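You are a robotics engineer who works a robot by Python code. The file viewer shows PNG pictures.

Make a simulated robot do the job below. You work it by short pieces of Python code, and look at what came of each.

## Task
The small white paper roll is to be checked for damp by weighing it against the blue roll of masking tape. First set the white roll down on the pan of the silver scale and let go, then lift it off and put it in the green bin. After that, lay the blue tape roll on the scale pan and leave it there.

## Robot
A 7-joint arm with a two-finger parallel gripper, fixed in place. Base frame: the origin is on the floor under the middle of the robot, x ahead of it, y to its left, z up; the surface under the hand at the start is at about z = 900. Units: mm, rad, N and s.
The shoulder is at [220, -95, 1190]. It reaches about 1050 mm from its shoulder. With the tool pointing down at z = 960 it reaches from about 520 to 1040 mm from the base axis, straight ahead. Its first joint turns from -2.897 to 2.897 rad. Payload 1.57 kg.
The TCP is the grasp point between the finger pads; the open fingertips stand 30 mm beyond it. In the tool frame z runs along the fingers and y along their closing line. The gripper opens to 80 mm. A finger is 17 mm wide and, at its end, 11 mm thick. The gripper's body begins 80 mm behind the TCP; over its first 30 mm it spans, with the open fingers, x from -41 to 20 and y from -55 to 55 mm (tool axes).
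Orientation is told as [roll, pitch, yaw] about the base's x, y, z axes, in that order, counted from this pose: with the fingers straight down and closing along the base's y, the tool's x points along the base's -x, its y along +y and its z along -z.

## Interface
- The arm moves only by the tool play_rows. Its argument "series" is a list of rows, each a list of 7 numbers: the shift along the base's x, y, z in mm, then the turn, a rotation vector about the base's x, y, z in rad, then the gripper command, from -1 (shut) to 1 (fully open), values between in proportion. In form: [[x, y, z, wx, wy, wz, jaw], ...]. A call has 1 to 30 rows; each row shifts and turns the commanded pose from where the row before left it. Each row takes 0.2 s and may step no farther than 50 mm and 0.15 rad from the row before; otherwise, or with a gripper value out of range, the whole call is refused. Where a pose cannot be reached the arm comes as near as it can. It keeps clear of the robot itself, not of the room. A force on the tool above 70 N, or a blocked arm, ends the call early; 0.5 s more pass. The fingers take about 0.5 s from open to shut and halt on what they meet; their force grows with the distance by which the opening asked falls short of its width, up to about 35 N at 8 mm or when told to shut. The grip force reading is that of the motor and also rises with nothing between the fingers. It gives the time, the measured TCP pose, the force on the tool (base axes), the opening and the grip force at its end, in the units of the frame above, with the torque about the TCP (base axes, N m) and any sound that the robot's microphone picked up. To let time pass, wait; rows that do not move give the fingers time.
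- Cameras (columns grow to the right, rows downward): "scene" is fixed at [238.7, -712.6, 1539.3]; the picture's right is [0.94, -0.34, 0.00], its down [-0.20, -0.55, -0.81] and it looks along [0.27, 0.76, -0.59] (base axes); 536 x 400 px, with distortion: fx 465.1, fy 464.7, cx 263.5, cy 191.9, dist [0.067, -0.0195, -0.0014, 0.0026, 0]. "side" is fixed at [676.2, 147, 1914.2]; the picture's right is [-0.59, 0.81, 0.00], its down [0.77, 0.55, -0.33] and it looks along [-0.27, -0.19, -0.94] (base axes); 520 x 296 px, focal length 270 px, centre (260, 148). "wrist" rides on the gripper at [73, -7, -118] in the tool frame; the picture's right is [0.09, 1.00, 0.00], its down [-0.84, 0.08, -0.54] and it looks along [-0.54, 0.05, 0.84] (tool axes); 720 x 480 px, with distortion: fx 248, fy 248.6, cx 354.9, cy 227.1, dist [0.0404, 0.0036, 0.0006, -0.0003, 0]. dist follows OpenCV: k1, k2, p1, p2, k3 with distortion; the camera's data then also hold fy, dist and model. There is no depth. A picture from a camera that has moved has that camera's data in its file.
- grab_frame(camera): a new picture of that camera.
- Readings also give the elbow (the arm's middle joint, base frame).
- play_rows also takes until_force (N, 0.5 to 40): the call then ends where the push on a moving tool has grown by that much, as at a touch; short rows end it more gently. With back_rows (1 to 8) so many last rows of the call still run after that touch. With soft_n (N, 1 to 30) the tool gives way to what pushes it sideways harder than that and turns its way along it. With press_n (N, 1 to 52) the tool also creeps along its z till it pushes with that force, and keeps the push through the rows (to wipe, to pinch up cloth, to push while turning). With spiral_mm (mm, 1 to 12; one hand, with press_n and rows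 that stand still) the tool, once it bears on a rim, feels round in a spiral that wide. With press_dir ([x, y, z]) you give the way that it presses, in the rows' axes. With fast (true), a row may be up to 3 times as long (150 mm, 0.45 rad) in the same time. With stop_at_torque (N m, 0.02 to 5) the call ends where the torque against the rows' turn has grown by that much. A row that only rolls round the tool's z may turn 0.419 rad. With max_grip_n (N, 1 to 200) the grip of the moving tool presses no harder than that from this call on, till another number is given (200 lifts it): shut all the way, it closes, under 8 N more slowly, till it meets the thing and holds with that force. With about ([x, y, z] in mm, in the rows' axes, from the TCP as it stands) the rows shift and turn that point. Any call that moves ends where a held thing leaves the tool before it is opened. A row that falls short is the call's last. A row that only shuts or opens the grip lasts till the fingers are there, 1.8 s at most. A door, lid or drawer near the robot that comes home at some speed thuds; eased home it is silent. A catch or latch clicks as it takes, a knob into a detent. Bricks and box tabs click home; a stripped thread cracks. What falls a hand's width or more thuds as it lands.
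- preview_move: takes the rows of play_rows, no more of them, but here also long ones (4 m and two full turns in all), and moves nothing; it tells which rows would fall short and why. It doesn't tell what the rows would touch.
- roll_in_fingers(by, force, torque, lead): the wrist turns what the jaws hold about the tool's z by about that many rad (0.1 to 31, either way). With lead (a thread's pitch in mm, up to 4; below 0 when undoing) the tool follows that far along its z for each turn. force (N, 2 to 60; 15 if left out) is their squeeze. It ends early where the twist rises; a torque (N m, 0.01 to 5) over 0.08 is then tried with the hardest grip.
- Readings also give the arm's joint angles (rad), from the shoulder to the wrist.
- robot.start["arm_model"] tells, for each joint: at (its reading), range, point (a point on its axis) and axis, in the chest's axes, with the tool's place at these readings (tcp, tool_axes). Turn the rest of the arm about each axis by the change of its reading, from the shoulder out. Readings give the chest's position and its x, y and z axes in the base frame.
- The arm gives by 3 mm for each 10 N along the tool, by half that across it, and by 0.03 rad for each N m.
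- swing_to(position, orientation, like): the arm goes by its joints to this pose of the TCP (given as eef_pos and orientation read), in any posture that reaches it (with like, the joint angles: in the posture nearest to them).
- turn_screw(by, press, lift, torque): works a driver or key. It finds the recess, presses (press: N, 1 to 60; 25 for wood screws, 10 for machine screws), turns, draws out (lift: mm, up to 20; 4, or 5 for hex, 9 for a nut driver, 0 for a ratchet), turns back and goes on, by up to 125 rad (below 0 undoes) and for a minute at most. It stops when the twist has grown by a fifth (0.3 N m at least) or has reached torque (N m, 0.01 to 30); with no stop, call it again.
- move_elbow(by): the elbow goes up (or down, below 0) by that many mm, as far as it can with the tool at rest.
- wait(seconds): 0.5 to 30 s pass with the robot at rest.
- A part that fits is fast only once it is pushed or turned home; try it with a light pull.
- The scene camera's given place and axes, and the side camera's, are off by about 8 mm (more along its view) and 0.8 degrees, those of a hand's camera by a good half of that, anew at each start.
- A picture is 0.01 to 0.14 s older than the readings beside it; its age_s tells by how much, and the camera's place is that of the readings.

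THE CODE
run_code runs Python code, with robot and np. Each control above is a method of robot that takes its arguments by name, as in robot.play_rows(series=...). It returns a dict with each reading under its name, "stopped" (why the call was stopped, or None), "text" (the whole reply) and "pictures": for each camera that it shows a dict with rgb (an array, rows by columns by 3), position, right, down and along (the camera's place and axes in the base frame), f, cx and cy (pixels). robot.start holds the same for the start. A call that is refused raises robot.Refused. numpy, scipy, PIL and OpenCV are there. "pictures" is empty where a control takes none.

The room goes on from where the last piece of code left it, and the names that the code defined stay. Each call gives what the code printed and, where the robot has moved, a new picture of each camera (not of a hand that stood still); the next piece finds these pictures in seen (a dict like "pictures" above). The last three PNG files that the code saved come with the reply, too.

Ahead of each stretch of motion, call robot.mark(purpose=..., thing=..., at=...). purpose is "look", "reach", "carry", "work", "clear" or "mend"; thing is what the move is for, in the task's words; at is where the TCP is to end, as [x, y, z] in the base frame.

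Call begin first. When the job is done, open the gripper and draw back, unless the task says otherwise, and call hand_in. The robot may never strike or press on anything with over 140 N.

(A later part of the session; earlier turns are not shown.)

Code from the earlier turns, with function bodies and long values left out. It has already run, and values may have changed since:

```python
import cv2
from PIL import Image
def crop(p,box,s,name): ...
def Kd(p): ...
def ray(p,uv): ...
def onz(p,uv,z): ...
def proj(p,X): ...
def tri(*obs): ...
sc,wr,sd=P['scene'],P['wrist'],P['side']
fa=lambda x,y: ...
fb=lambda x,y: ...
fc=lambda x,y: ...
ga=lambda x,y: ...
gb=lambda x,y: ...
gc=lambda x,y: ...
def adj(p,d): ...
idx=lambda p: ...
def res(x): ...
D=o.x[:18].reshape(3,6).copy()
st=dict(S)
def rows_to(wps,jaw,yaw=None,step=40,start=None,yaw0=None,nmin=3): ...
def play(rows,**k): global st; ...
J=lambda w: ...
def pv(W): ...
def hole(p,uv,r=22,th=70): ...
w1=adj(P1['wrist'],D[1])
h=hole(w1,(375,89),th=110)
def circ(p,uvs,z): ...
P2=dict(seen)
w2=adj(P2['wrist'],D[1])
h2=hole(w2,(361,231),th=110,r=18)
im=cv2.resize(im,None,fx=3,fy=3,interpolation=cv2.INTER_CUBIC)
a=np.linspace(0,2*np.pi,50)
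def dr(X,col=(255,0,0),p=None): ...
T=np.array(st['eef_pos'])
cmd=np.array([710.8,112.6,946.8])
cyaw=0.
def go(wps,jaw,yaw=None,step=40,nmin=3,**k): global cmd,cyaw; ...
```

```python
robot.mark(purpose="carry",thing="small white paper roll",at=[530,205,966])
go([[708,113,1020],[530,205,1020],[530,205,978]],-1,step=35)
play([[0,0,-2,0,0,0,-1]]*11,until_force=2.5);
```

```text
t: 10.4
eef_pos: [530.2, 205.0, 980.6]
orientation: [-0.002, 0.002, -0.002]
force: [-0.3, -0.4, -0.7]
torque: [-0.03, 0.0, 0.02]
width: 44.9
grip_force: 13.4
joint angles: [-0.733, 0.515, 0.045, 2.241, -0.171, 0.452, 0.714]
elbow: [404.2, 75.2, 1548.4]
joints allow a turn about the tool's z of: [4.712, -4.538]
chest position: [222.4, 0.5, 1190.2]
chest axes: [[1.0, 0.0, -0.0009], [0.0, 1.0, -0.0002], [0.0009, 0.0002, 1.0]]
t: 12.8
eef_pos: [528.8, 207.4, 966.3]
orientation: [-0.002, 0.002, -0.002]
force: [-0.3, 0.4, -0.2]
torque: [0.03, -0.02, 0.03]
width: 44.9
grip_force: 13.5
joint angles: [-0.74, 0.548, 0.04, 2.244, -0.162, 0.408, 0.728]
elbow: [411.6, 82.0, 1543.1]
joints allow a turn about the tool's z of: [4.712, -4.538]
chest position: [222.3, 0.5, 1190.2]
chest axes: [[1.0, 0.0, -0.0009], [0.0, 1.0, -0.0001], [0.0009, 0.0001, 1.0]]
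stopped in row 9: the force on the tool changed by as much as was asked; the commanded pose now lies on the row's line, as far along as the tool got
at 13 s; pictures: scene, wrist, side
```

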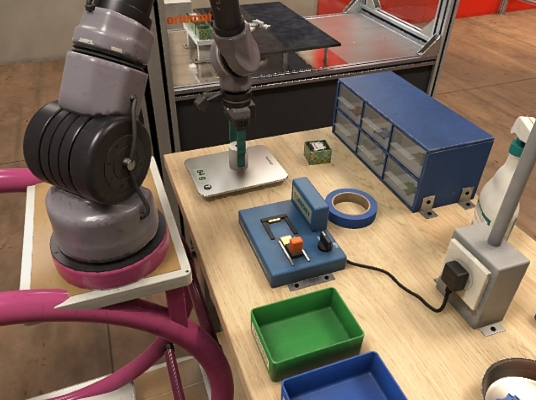

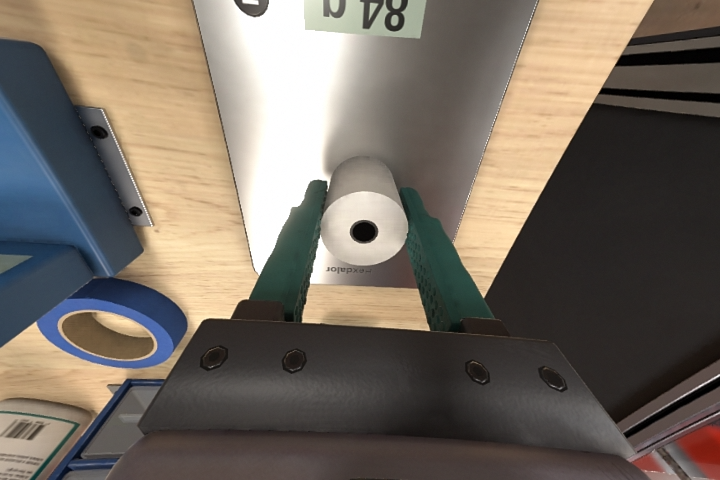

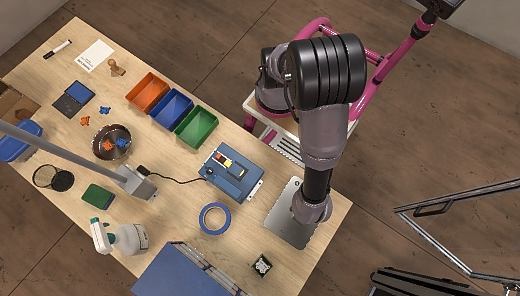

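```python
cmd=np.array([530,205,966.3])
robot.mark(purpose="clear",thing="small white paper roll",at=[530,205,966])
play([[0,0,0,0,0,0,1]])
st=robot.wait(seconds=3);print(st['text'])
g=robot.grab_frame(camera='wrist')['pictures']['wrist']
Image.fromarray(cv2.resize(np.ascontiguousarray(g['rgb'][0:300,220:520][::-1,::-1]),None,fx=3,fy=3,interpolation=cv2.INTER_CUBIC)).save('a.png')
crop(robot.grab_frame(camera='scene')['pictures']['scene'],(170,100,310,210),6,'b.png')
```

```text
t: 13.6
eef_pos: [528.4, 206.9, 966.3]
orientation: [-0.002, 0.002, -0.002]
force: [-0.6, -0.7, 1.0]
mean force: [0.1, 0.06, -0.26]
torque: [-0.02, -0.02, -0.01]
width: 79.7
grip_force: 0.1
joint angles: [-0.738, 0.546, 0.042, 2.246, -0.162, 0.408, 0.728]
elbow: [411.6, 82.0, 1543.1]
joints allow a turn about the tool's z of: [4.712, -4.538]
chest position: [222.3, 0.5, 1190.2]
chest axes: [[1.0, 0.0, -0.0009], [0.0, 1.0, -0.0001], [0.0009, 0.0001, 1.0]]
t: 16.6
eef_pos: [528.4, 206.9, 966.3]
orientation: [-0.002, 0.002, -0.002]
force: [0.2, 0.6, 0.6]
mean force: [0.07, -0.04, -0.12]
torque: [-0.02, 0.02, 0.01]
width: 79.7
grip_force: 0.0
joint angles: [-0.738, 0.546, 0.042, 2.246, -0.162, 0.408, 0.728]
elbow: [411.6, 82.0, 1543.1]
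chest position: [222.3, 0.5, 1190.2]
chest axes: [[1.0, 0.0, -0.0009], [0.0, 1.0, -0.0002], [0.0009, 0.0002, 1.0]]
at 17 s; pictures: scene, wrist, side, a.png, b.png
```

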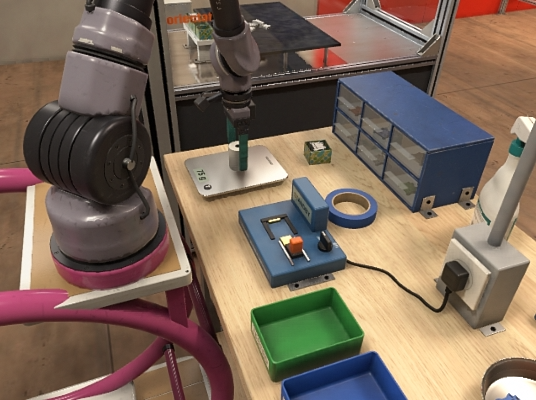

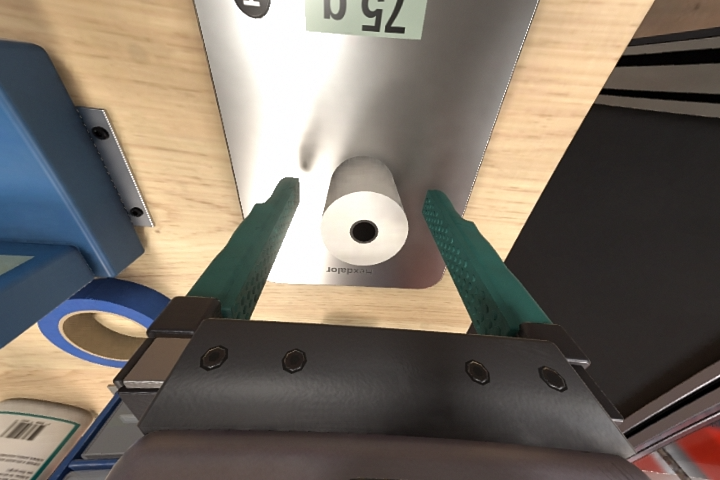

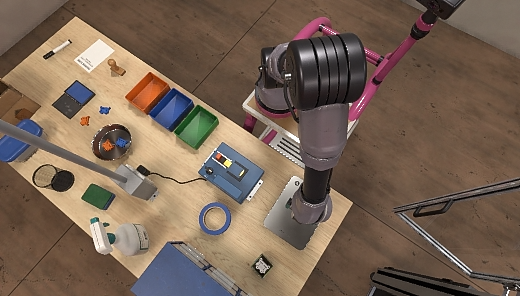

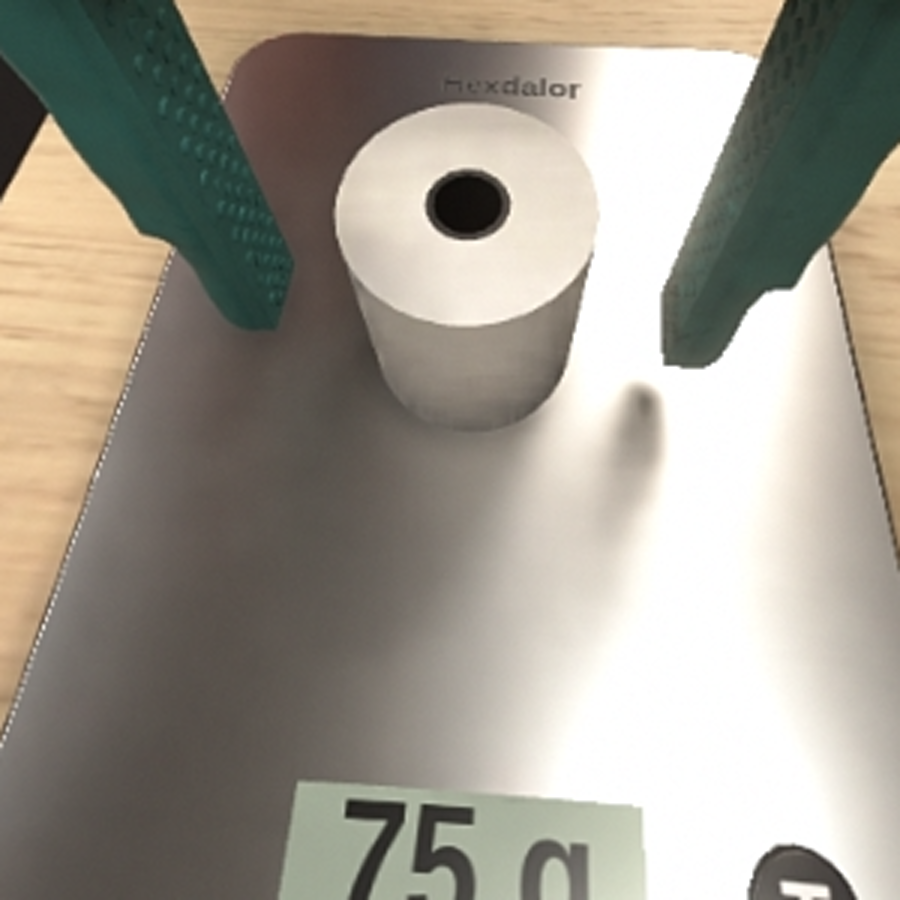

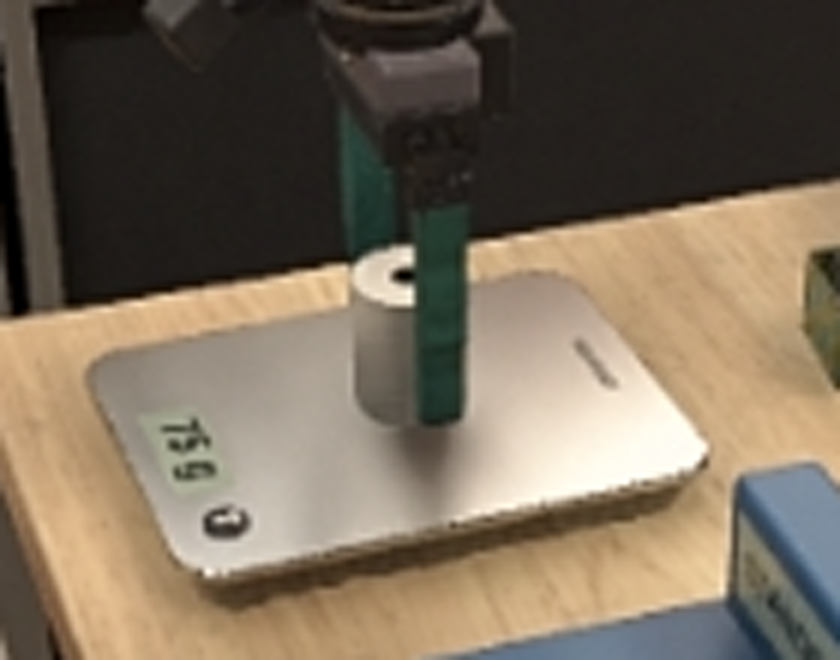

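```python
wps=[[535,200,1088],[590,40,1088],[580,-150,1088],[482,-295,1080],[482,-295,1020]]
r=rows_to(wps,-1,-0.95,42,start=cmd,yaw0=cyaw)
t=robot.preview_move(series=r)['text'];print(len(r),max(np.linalg.norm(x[:3]) for x in r),t)
assert 'every row is in reach' in t
robot.mark(purpose="reach",thing="small white paper roll",at=[530,205,966])
play([[0,0,0,0,0,0,-1]],max_grip_n=15)
assert 42<st['width']<48
robot.mark(purpose="carry",thing="small white paper roll",at=[482,-295,950])
go(wps,-1,-0.95,42)
```

```text
25 41.167482325241345 every row is in reach
t: 19.0
eef_pos: [528.8, 207.2, 966.5]
orientation: [0.001, 0.001, -0.002]
force: [0.7, 0.4, 0.3]
mean force: [-0.01, 0.11, -0.09]
torque: [0.01, -0.05, 0.05]
width: 45.1
grip_force: 13.3
joint angles: [-0.737, 0.546, 0.042, 2.248, -0.161, 0.403, 0.728]
elbow: [412.5, 83.3, 1539.4]
joints allow a turn about the tool's z of: [4.712, -4.538]
chest position: [222.4, 0.5, 1190.2]
chest axes: [[1.0, 0.0, -0.0009], [0.0, 1.0, -0.0001], [0.0009, 0.0001, 1.0]]
t: 25.0
eef_pos: [481.1, -294.8, 1018.7]
orientation: [-0.003, 0.001, -0.954]
force: [0.4, -0.2, -2.2]
torque: [0.01, -0.02, -0.04]
width: 45.1
grip_force: 13.3
joint angles: [0.316, 0.305, -0.37, 2.519, 0.211, 0.408, -0.117]
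elbow: [375.6, -161.1, 1590.3]
joints allow a turn about the tool's z of: [5.411, -4.189]
chest position: [221.4, -1.7, 1188.6]
chest axes: [[1.0, 0.0, -0.0009], [0.0, 1.0, 0.0009], [0.0009, -0.0009, 1.0]]
at 25 s; pictures: scene, wrist, side
```

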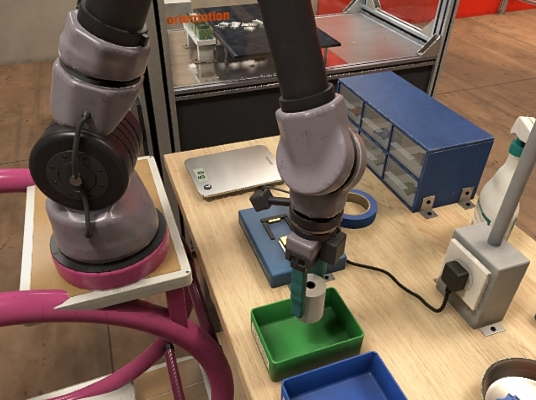

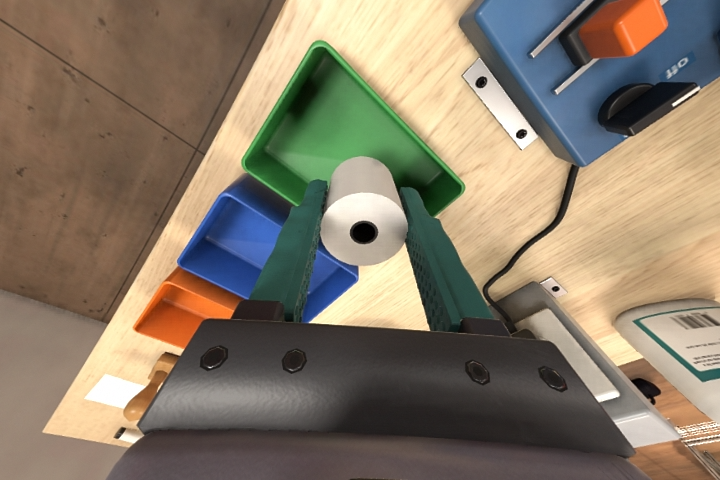

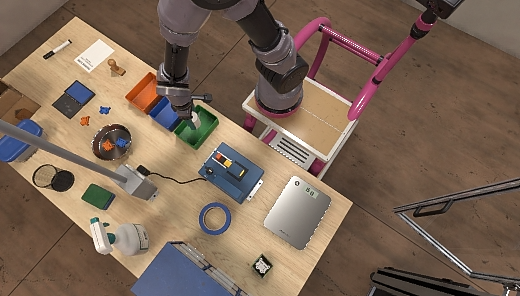

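```python
P3=dict(seen);w3=P3['wrist']
print([onz(w3,u,950).round(1) for u in[(319,41),(243,165),(464,188)]],'roll',onz(w3,hole(w3,(364,231),th=110,r=18),st['eef_pos'][2]+9).round(1))
print(robot.preview_move(series=[[0,0,-75,0,0,0,-1]])['text'])
```

```text
[array([ 410.5, -245.6,  950. ]), array([ 410.7, -344.3,  950. ]), array([ 554.2, -245.5,  950. ])] roll [ 485.1 -292.5 1027.7]
every row is in reach
at 25 s; pictures: scene, wrist, side
```

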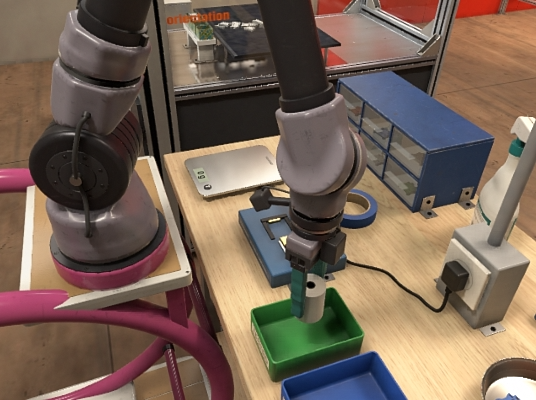

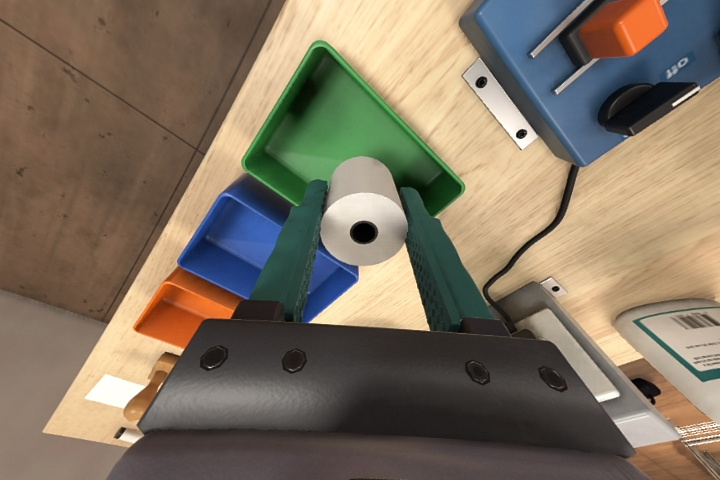

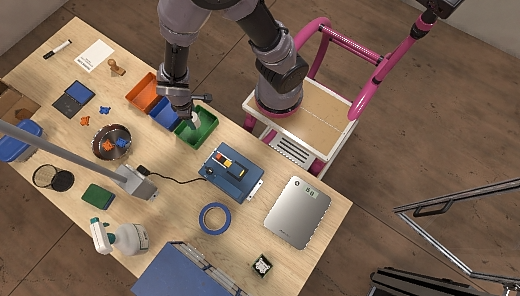

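```python
go([[482,-296,961]],-1,step=22)
play([[0,0,-2,0,0,0,-1]]*10,until_force=2.5);
```

```text
t: 26.4
eef_pos: [481.2, -294.6, 960.3]
orientation: [-0.003, 0.001, -0.954]
force: [0.1, 0.1, -0.7]
torque: [0.01, 0.02, 0.01]
width: 45.1
grip_force: 14.0
joint angles: [0.497, 0.466, -0.173, 2.529, 0.414, 0.197, -0.204]
elbow: [422.3, -210.4, 1560.4]
joints allow a turn about the tool's z of: [4.363, -4.363]
chest position: [221.4, -1.8, 1188.6]
chest axes: [[1.0, 0.0, -0.0009], [0.0, 1.0, 0.001], [0.0009, -0.001, 1.0]]
t: 28.1
eef_pos: [480.9, -294.5, 952.3]
orientation: [-0.001, -0.001, -0.954]
force: [0.2, -0.3, 1.5]
torque: [-0.01, -0.06, -0.01]
width: 45.1
grip_force: 12.7
joint angles: [0.527, 0.489, -0.138, 2.531, 0.435, 0.162, -0.208]
elbow: [426.1, -221.2, 1553.2]
joints allow a turn about the tool's z of: [4.363, -4.363]
chest position: [221.4, -1.8, 1188.6]
chest axes: [[1.0, 0.0, -0.0009], [0.0, 1.0, 0.001], [0.0009, -0.001, 1.0]]
stopped in row 6: the force on the tool changed by as much as was asked; the commanded pose now lies on the row's line, as far along as the tool got
at 28 s; pictures: scene, wrist, side
```

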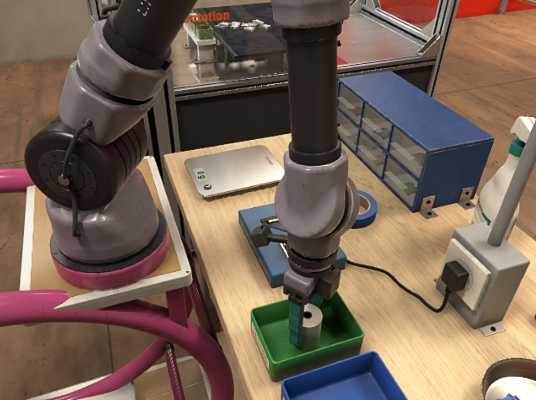

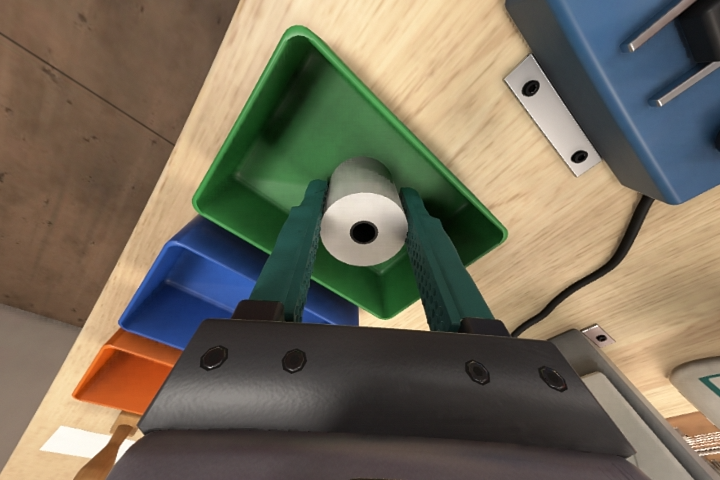

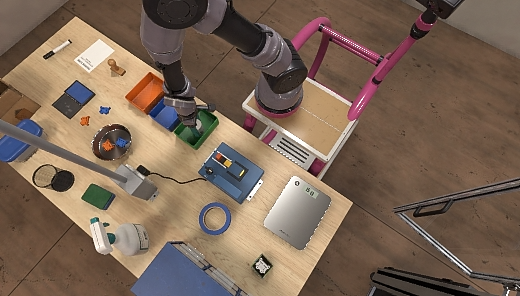

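```python
cmd=np.array([482,-296,952.3])
wps=[[482,-296,1078],[708,23.5,1072],[708,23.5,985]]
r=rows_to(wps,J(60),0,40,start=cmd,yaw0=cyaw)
t=robot.preview_move(series=r)['text'];print(len(r),t);assert 'every row is in reach' in t
robot.mark(purpose="clear",thing="small white paper roll",at=[482,-296,952])
play([[0,0,0,0,0,0,J(60)]])
assert st['width']>55
robot.mark(purpose="reach",thing="blue roll of masking tape",at=[708,23.5,935])
go(wps,J(60),0,40)
```

```text
22 every row is in reach
t: 28.6
eef_pos: [480.7, -295.5, 952.3]
orientation: [-0.001, 0.001, -0.954]
force: [0.2, 0.1, 0.4]
mean force: [0.12, -0.4, 0.48]
torque: [0.0, -0.02, -0.01]
width: 59.8
grip_force: 0.0
joint angles: [0.531, 0.49, -0.138, 2.529, 0.433, 0.166, -0.209]
elbow: [423.5, -220.2, 1554.6]
joints allow a turn about the tool's z of: [4.363, -4.363]
chest position: [221.4, -1.8, 1188.6]
chest axes: [[1.0, 0.0, -0.0009], [0.0, 1.0, 0.001], [0.0009, -0.001, 1.0]]
t: 33.4
eef_pos: [706.0, 25.0, 983.5]
orientation: [0.004, 0.001, 0.0]
force: [0.1, -0.7, -0.6]
torque: [0.0, 0.0, 0.0]
width: 59.8
grip_force: 0.2
joint angles: [-0.272, 0.595, -0.04, 2.037, -0.099, 0.592, 0.044]
elbow: [486.0, -23.1, 1526.4]
joints allow a turn about the tool's z of: [5.061, -3.84]
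chest position: [221.8, 1.2, 1188.7]
chest axes: [[1.0, 0.0, -0.001], [0.0, 1.0, 0.0003], [0.001, -0.0003, 1.0]]
at 33 s; pictures: scene, wrist, side
```

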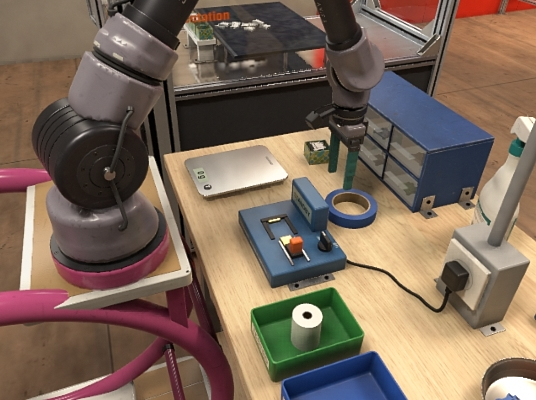

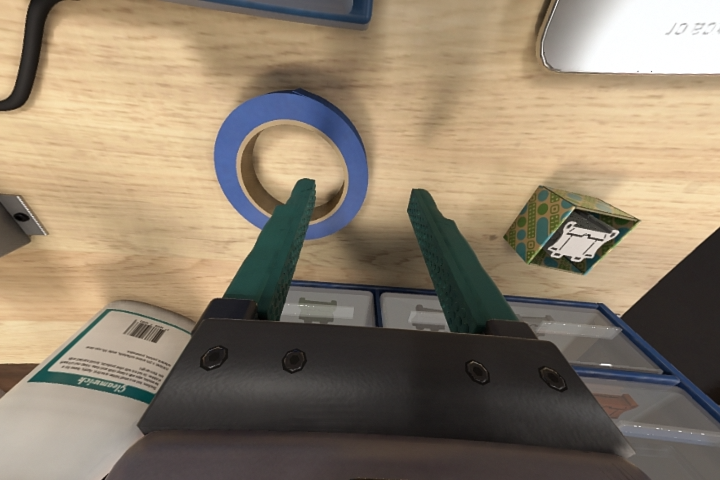

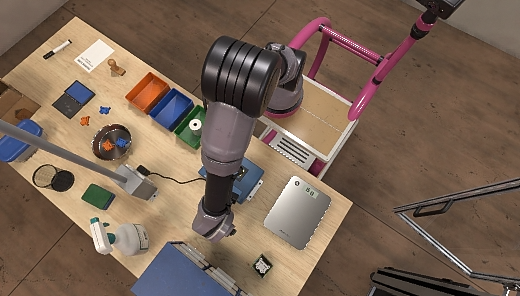

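```python
P4=dict(seen);w4=P4['wrist']
rgb=w4['rgb'].astype(int)
m=((rgb[...,2]-rgb[...,0])>25)&(rgb[...,2]-rgb[...,1]>15)
inn=[];out=[]
for a_ in np.radians(np.r_[np.arange(135,410,8)]):
    rr=np.arange(30,90,.25);xs=292+rr*np.cos(a_);ys=172+rr*np.sin(a_)
    k=np.nonzero(m[np.round(ys).astype(int),np.round(xs).astype(int)])[0]
    if len(k): 
        inn.append((xs[k[0]],ys[k[0]]))
        if ys[k[-1]]>140: out.append((xs[k[-1]],ys[k[-1]]))
print(circ(w4,inn,924),circ(w4,out,924))
print('grasp axis as camera sees it',onz(w4,(364,231),st['eef_pos'][2]+9))
```

```text
(array([710.7, -24.3]), np.float64(83.8), np.float64(0.2)) (array([709.9, -24.3]), np.float64(112.1), np.float64(0.24))
grasp axis as camera sees it [707.420983    26.63870126 992.5       ]
at 33 s; pictures: none, as the robot has not moved
```

```python
robot.mark(purpose="reach",thing="blue roll of masking tape",at=[710,20.5,935])
go([[710.3,20.3,935.5]],J(44),step=18)
play([[0,0,0,0,0,0,-1]],max_grip_n=25);
```

```text
t: 35.0
eef_pos: [709.9, 21.1, 934.8]
orientation: [0.002, 0.003, 0.002]
force: [-0.3, -0.4, 0.1]
torque: [0.0, 0.0, -0.03]
width: 44.0
grip_force: 0.0
joint angles: [-0.258, 0.696, -0.031, 2.03, -0.068, 0.482, 0.061]
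elbow: [519.3, -15.4, 1499.3]
joints allow a turn about the tool's z of: [4.887, -3.84]
chest position: [221.8, 1.2, 1188.7]
chest axes: [[1.0, 0.0, -0.001], [0.0, 1.0, 0.0003], [0.001, -0.0003, 1.0]]
t: 37.0
eef_pos: [709.4, 20.8, 934.7]
orientation: [0.001, 0.0, 0.0]
force: [0.4, -0.7, 0.7]
mean force: [0.03, -0.08, 0.31]
torque: [0.04, -0.06, -0.01]
width: 17.3
grip_force: 21.1
joint angles: [-0.258, 0.696, -0.033, 2.033, -0.068, 0.478, 0.063]
elbow: [519.3, -15.4, 1499.3]
joints allow a turn about the tool's z of: [4.887, -3.84]
chest position: [221.8, 1.2, 1188.7]
chest axes: [[1.0, 0.0, -0.001], [0.0, 1.0, 0.0003], [0.001, -0.0003, 1.0]]
at 37 s; pictures: scene, wrist, side
```

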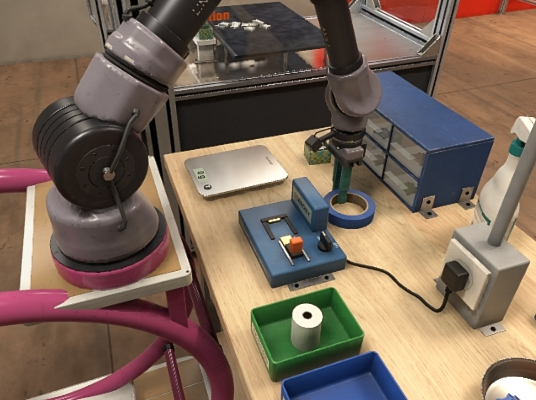

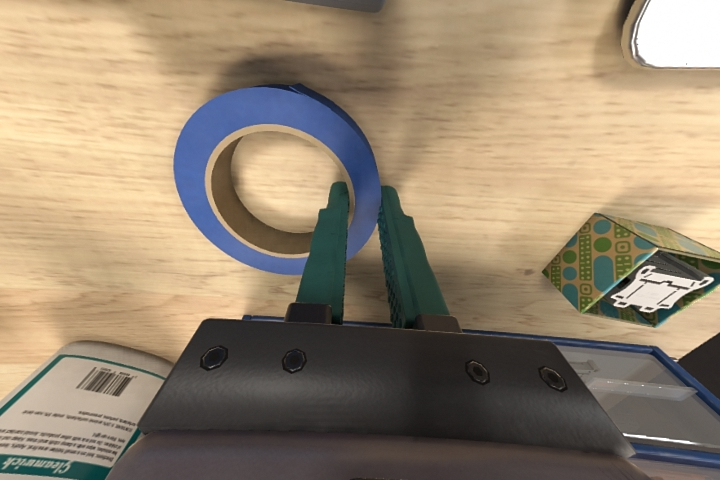

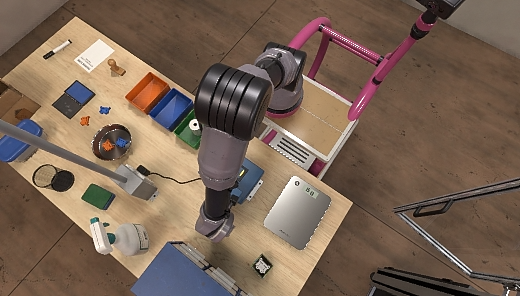

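```python
robot.mark(purpose="carry",thing="blue roll of masking tape",at=[532,249,953])
go([[710,21,1018],[700,170,1020],[532,249,1012],[532,249,967]],-1,step=35)
```

```text
t: 41.8
eef_pos: [530.6, 249.0, 964.8]
orientation: [0.003, 0.0, 0.0]
force: [0.0, -0.4, -0.4]
torque: [0.07, 0.01, 0.0]
width: 17.3
grip_force: 21.3
joint angles: [-0.867, 0.586, -0.038, 2.152, -0.058, 0.466, 0.661]
elbow: [398.2, 111.1, 1526.1]
joints allow a turn about the tool's z of: [4.538, -4.538]
chest position: [220.3, 0.4, 1190.0]
chest axes: [[1.0, 0.0, -0.0009], [0.0, 1.0, -0.0002], [0.0009, 0.0002, 1.0]]
at 42 s; pictures: scene, wrist, side
```

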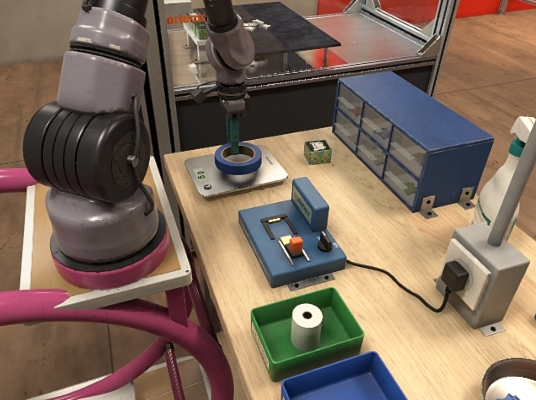

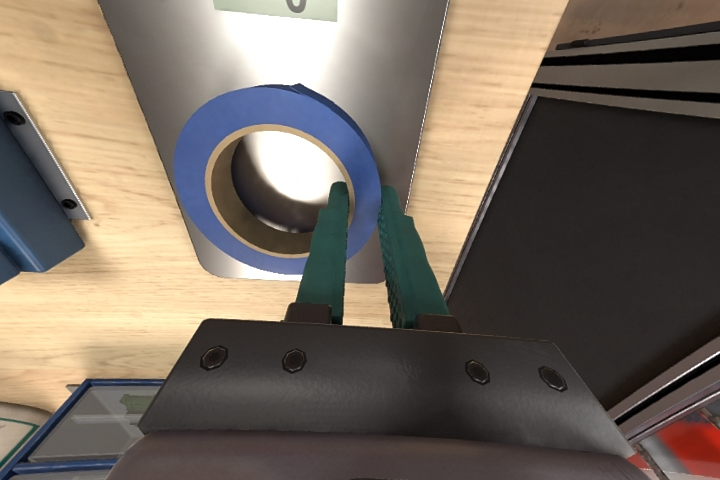

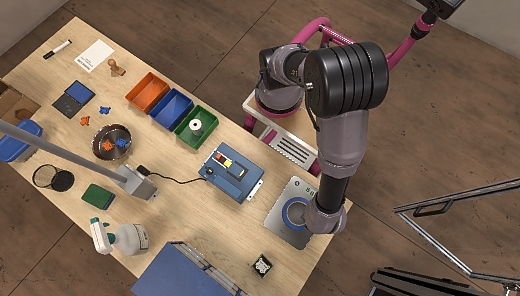

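```python
w5=seen['wrist'];print([onz(w5,u,918).round(1) for u in[(98,0),(200,262),(449,0),(412,200),(290,280)]],onz(w5,(205,190),954),onz(w5,(355,200),954))
play([[0,0,-2,0,0,0,-1]]*11,until_force=2.5);
```

```text
[array([448.6, 118.3, 918. ]), array([610.8, 123.7, 918. ]), array([429.9, 283.8, 918. ]), array([536.5, 290.3, 918. ]), array([625.7, 197.8, 918. ])] [524.34017562 164.11244103 954.        ] [522.48368179 246.87588957 954.        ]
t: 44.1
eef_pos: [531.0, 250.9, 952.2]
orientation: [0.003, -0.002, 0.0]
force: [-0.2, 0.1, 1.9]
torque: [0.11, 0.05, -0.02]
width: 17.5
grip_force: 20.7
joint angles: [-0.869, 0.614, -0.037, 2.15, -0.049, 0.436, 0.67]
elbow: [403.3, 122.6, 1521.5]
joints allow a turn about the tool's z of: [4.363, -4.538]
chest position: [220.2, 0.4, 1190.0]
chest axes: [[1.0, 0.0, -0.0009], [0.0, 1.0, -0.0003], [0.0009, 0.0003, 1.0]]
stopped in row 9: the force on the tool changed by as much as was asked; the commanded pose now lies on the row's line, as far along as the tool got
at 44 s; pictures: scene, wrist, side
```

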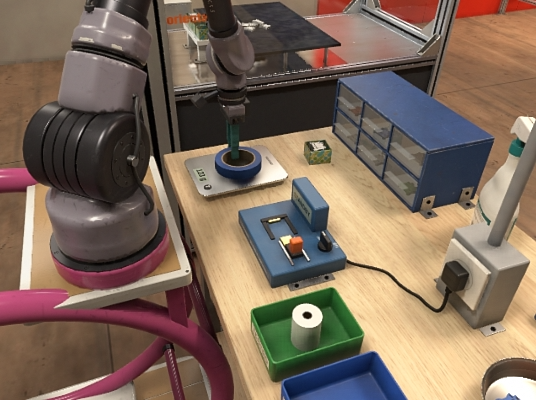

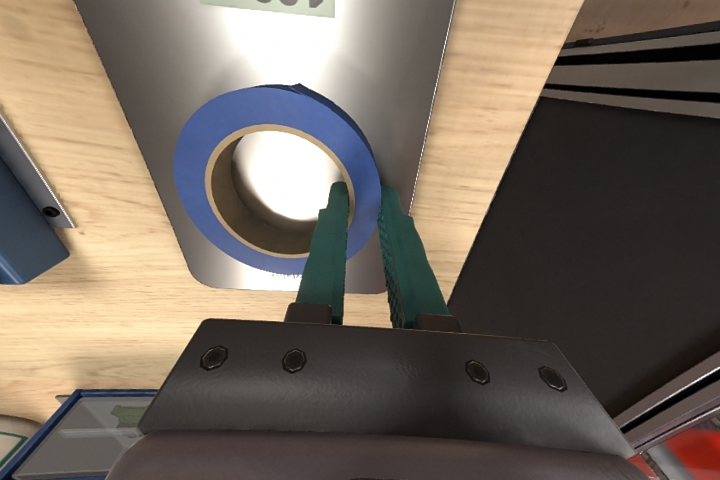

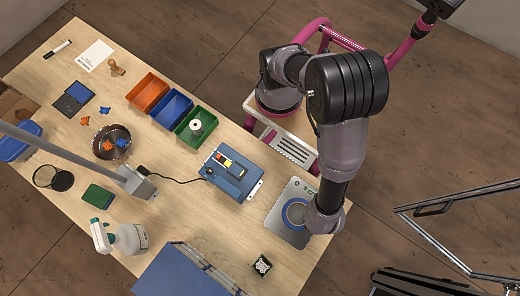

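```python
cmd=np.array([532,249,952.2])
robot.mark(purpose="clear",thing="blue roll of masking tape",at=[532,249,1110])
play([[0,0,0,0,0,0,1]])
go([[532,249,1110]],1,step=35)
st=robot.wait(seconds=1.5)
g=robot.grab_frame(camera='wrist')['pictures']['wrist']
Image.fromarray(cv2.resize(np.ascontiguousarray(g['rgb'][0:260,190:470][::-1,::-1]),None,fx=3,fy=3,interpolation=cv2.INTER_CUBIC)).save('a.png')
e=robot.grab_frame(camera='scene')['pictures']['scene']
Image.fromarray(cv2.resize(np.hstack([sc['rgb'][60:,160:],e['rgb'][60:,160:]]),None,fx=2,fy=2,interpolation=cv2.INTER_CUBIC)).save('b.png')
```

```text
t: 45.1
eef_pos: [530.9, 248.3, 952.7]
orientation: [0.003, 0.0, 0.0]
force: [0.0, 0.8, -0.1]
mean force: [-0.11, 0.15, -0.09]
torque: [-0.02, 0.05, -0.01]
width: 80.1
grip_force: 0.2
joint angles: [-0.866, 0.614, -0.037, 2.15, -0.049, 0.436, 0.667]
elbow: [408.1, 119.8, 1520.2]
joints allow a turn about the tool's z of: [4.363, -4.538]
chest position: [220.2, 0.4, 1190.0]
chest axes: [[1.0, 0.0, -0.0009], [0.0, 1.0, -0.0003], [0.0009, 0.0003, 1.0]]
t: 46.9
eef_pos: [532.2, 250.5, 1109.8]
orientation: [0.003, 0.0, 0.0]
force: [0.3, 0.0, 0.3]
torque: [0.02, 0.02, -0.04]
width: 80.1
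grip_force: 0.1
joint angles: [-0.89, 0.314, -0.063, 2.082, -0.197, 0.869, 0.578]
elbow: [333.4, 39.6, 1590.7]
joints allow a turn about the tool's z of: [4.538, -4.189]
chest position: [220.2, 0.2, 1190.0]
chest axes: [[1.0, 0.0, -0.0008], [0.0, 1.0, -0.0001], [0.0008, 0.0001, 1.0]]
at 48 s; pictures: scene, wrist, side, a.png, b.png
```

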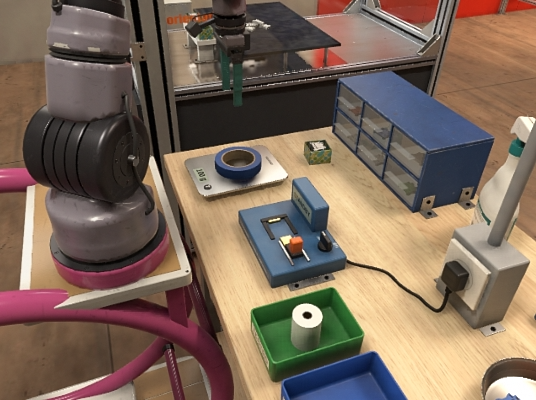

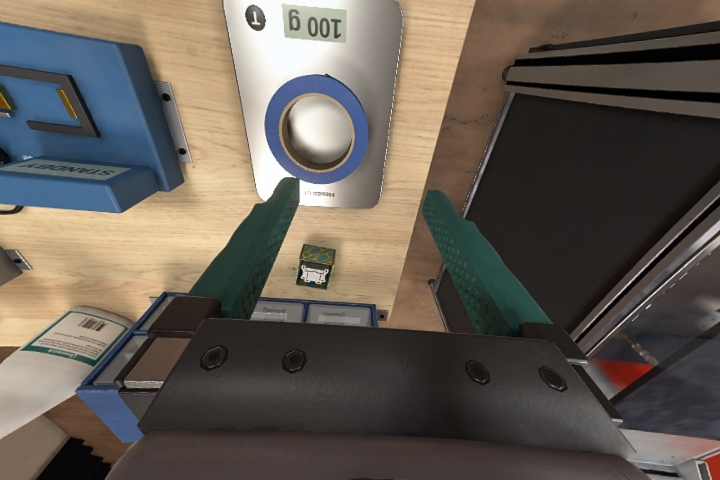

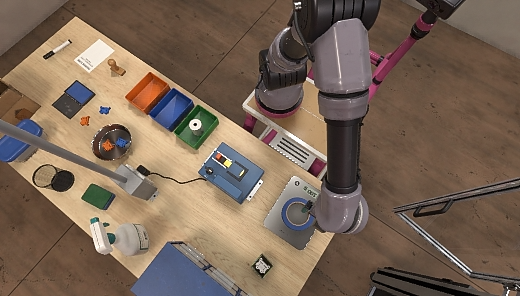

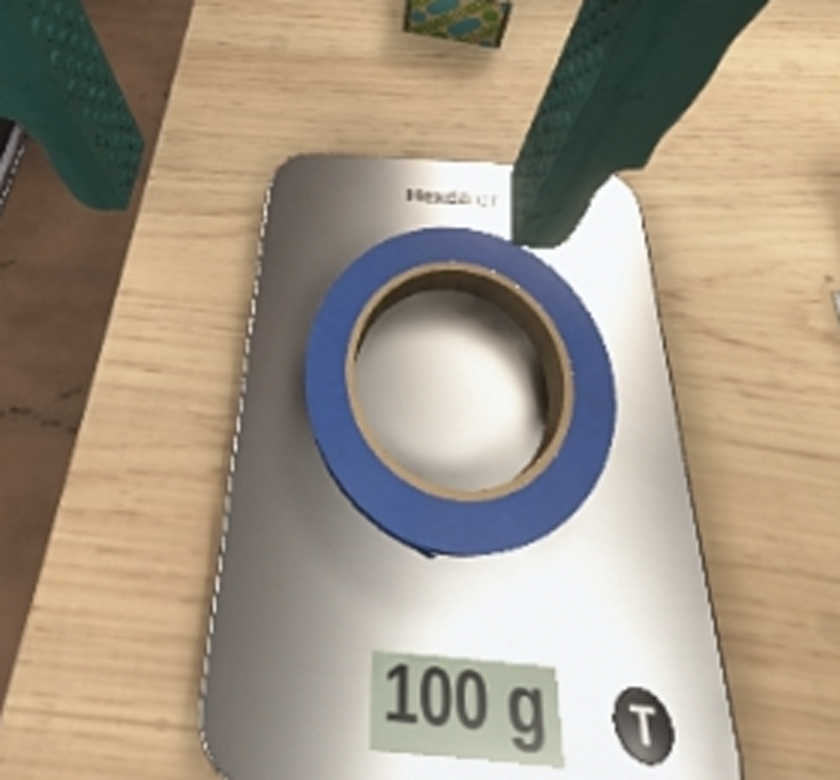

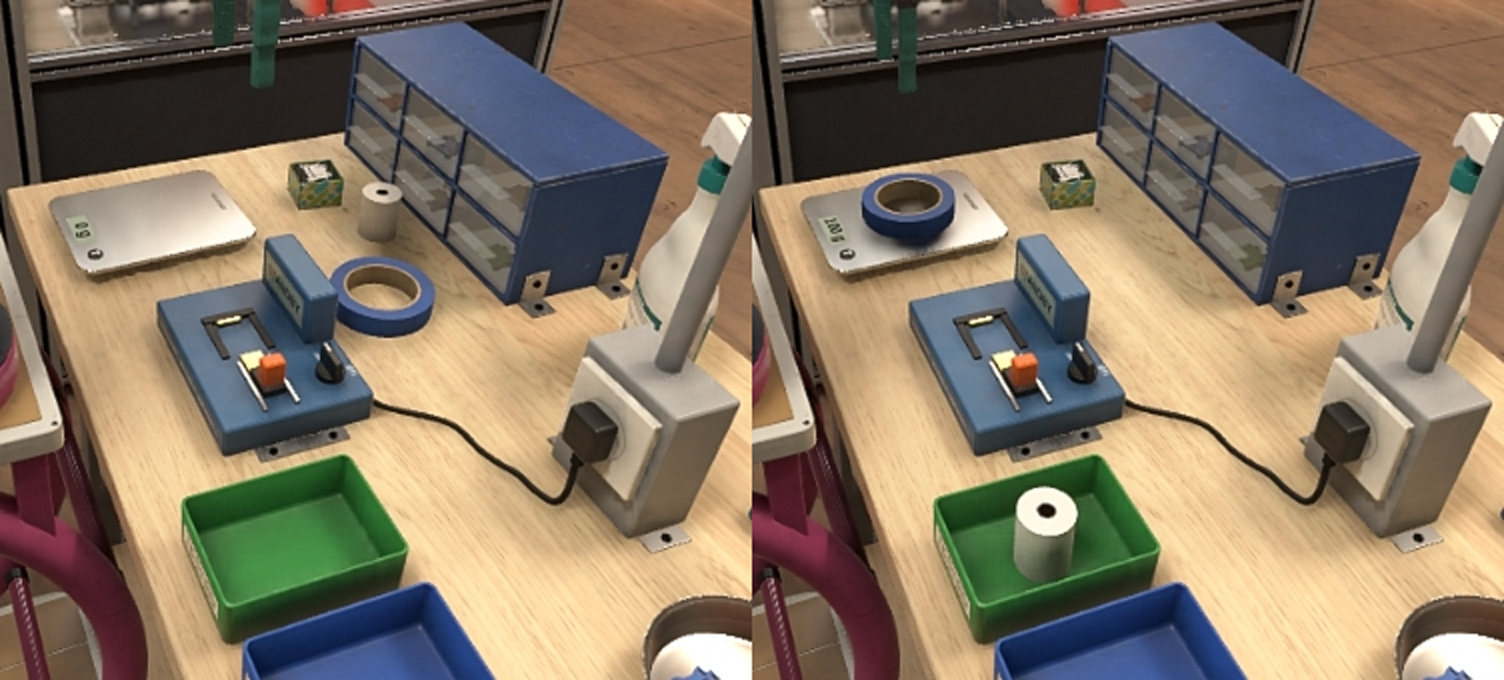

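Request:
hand_in()

```text
Handed in.
```

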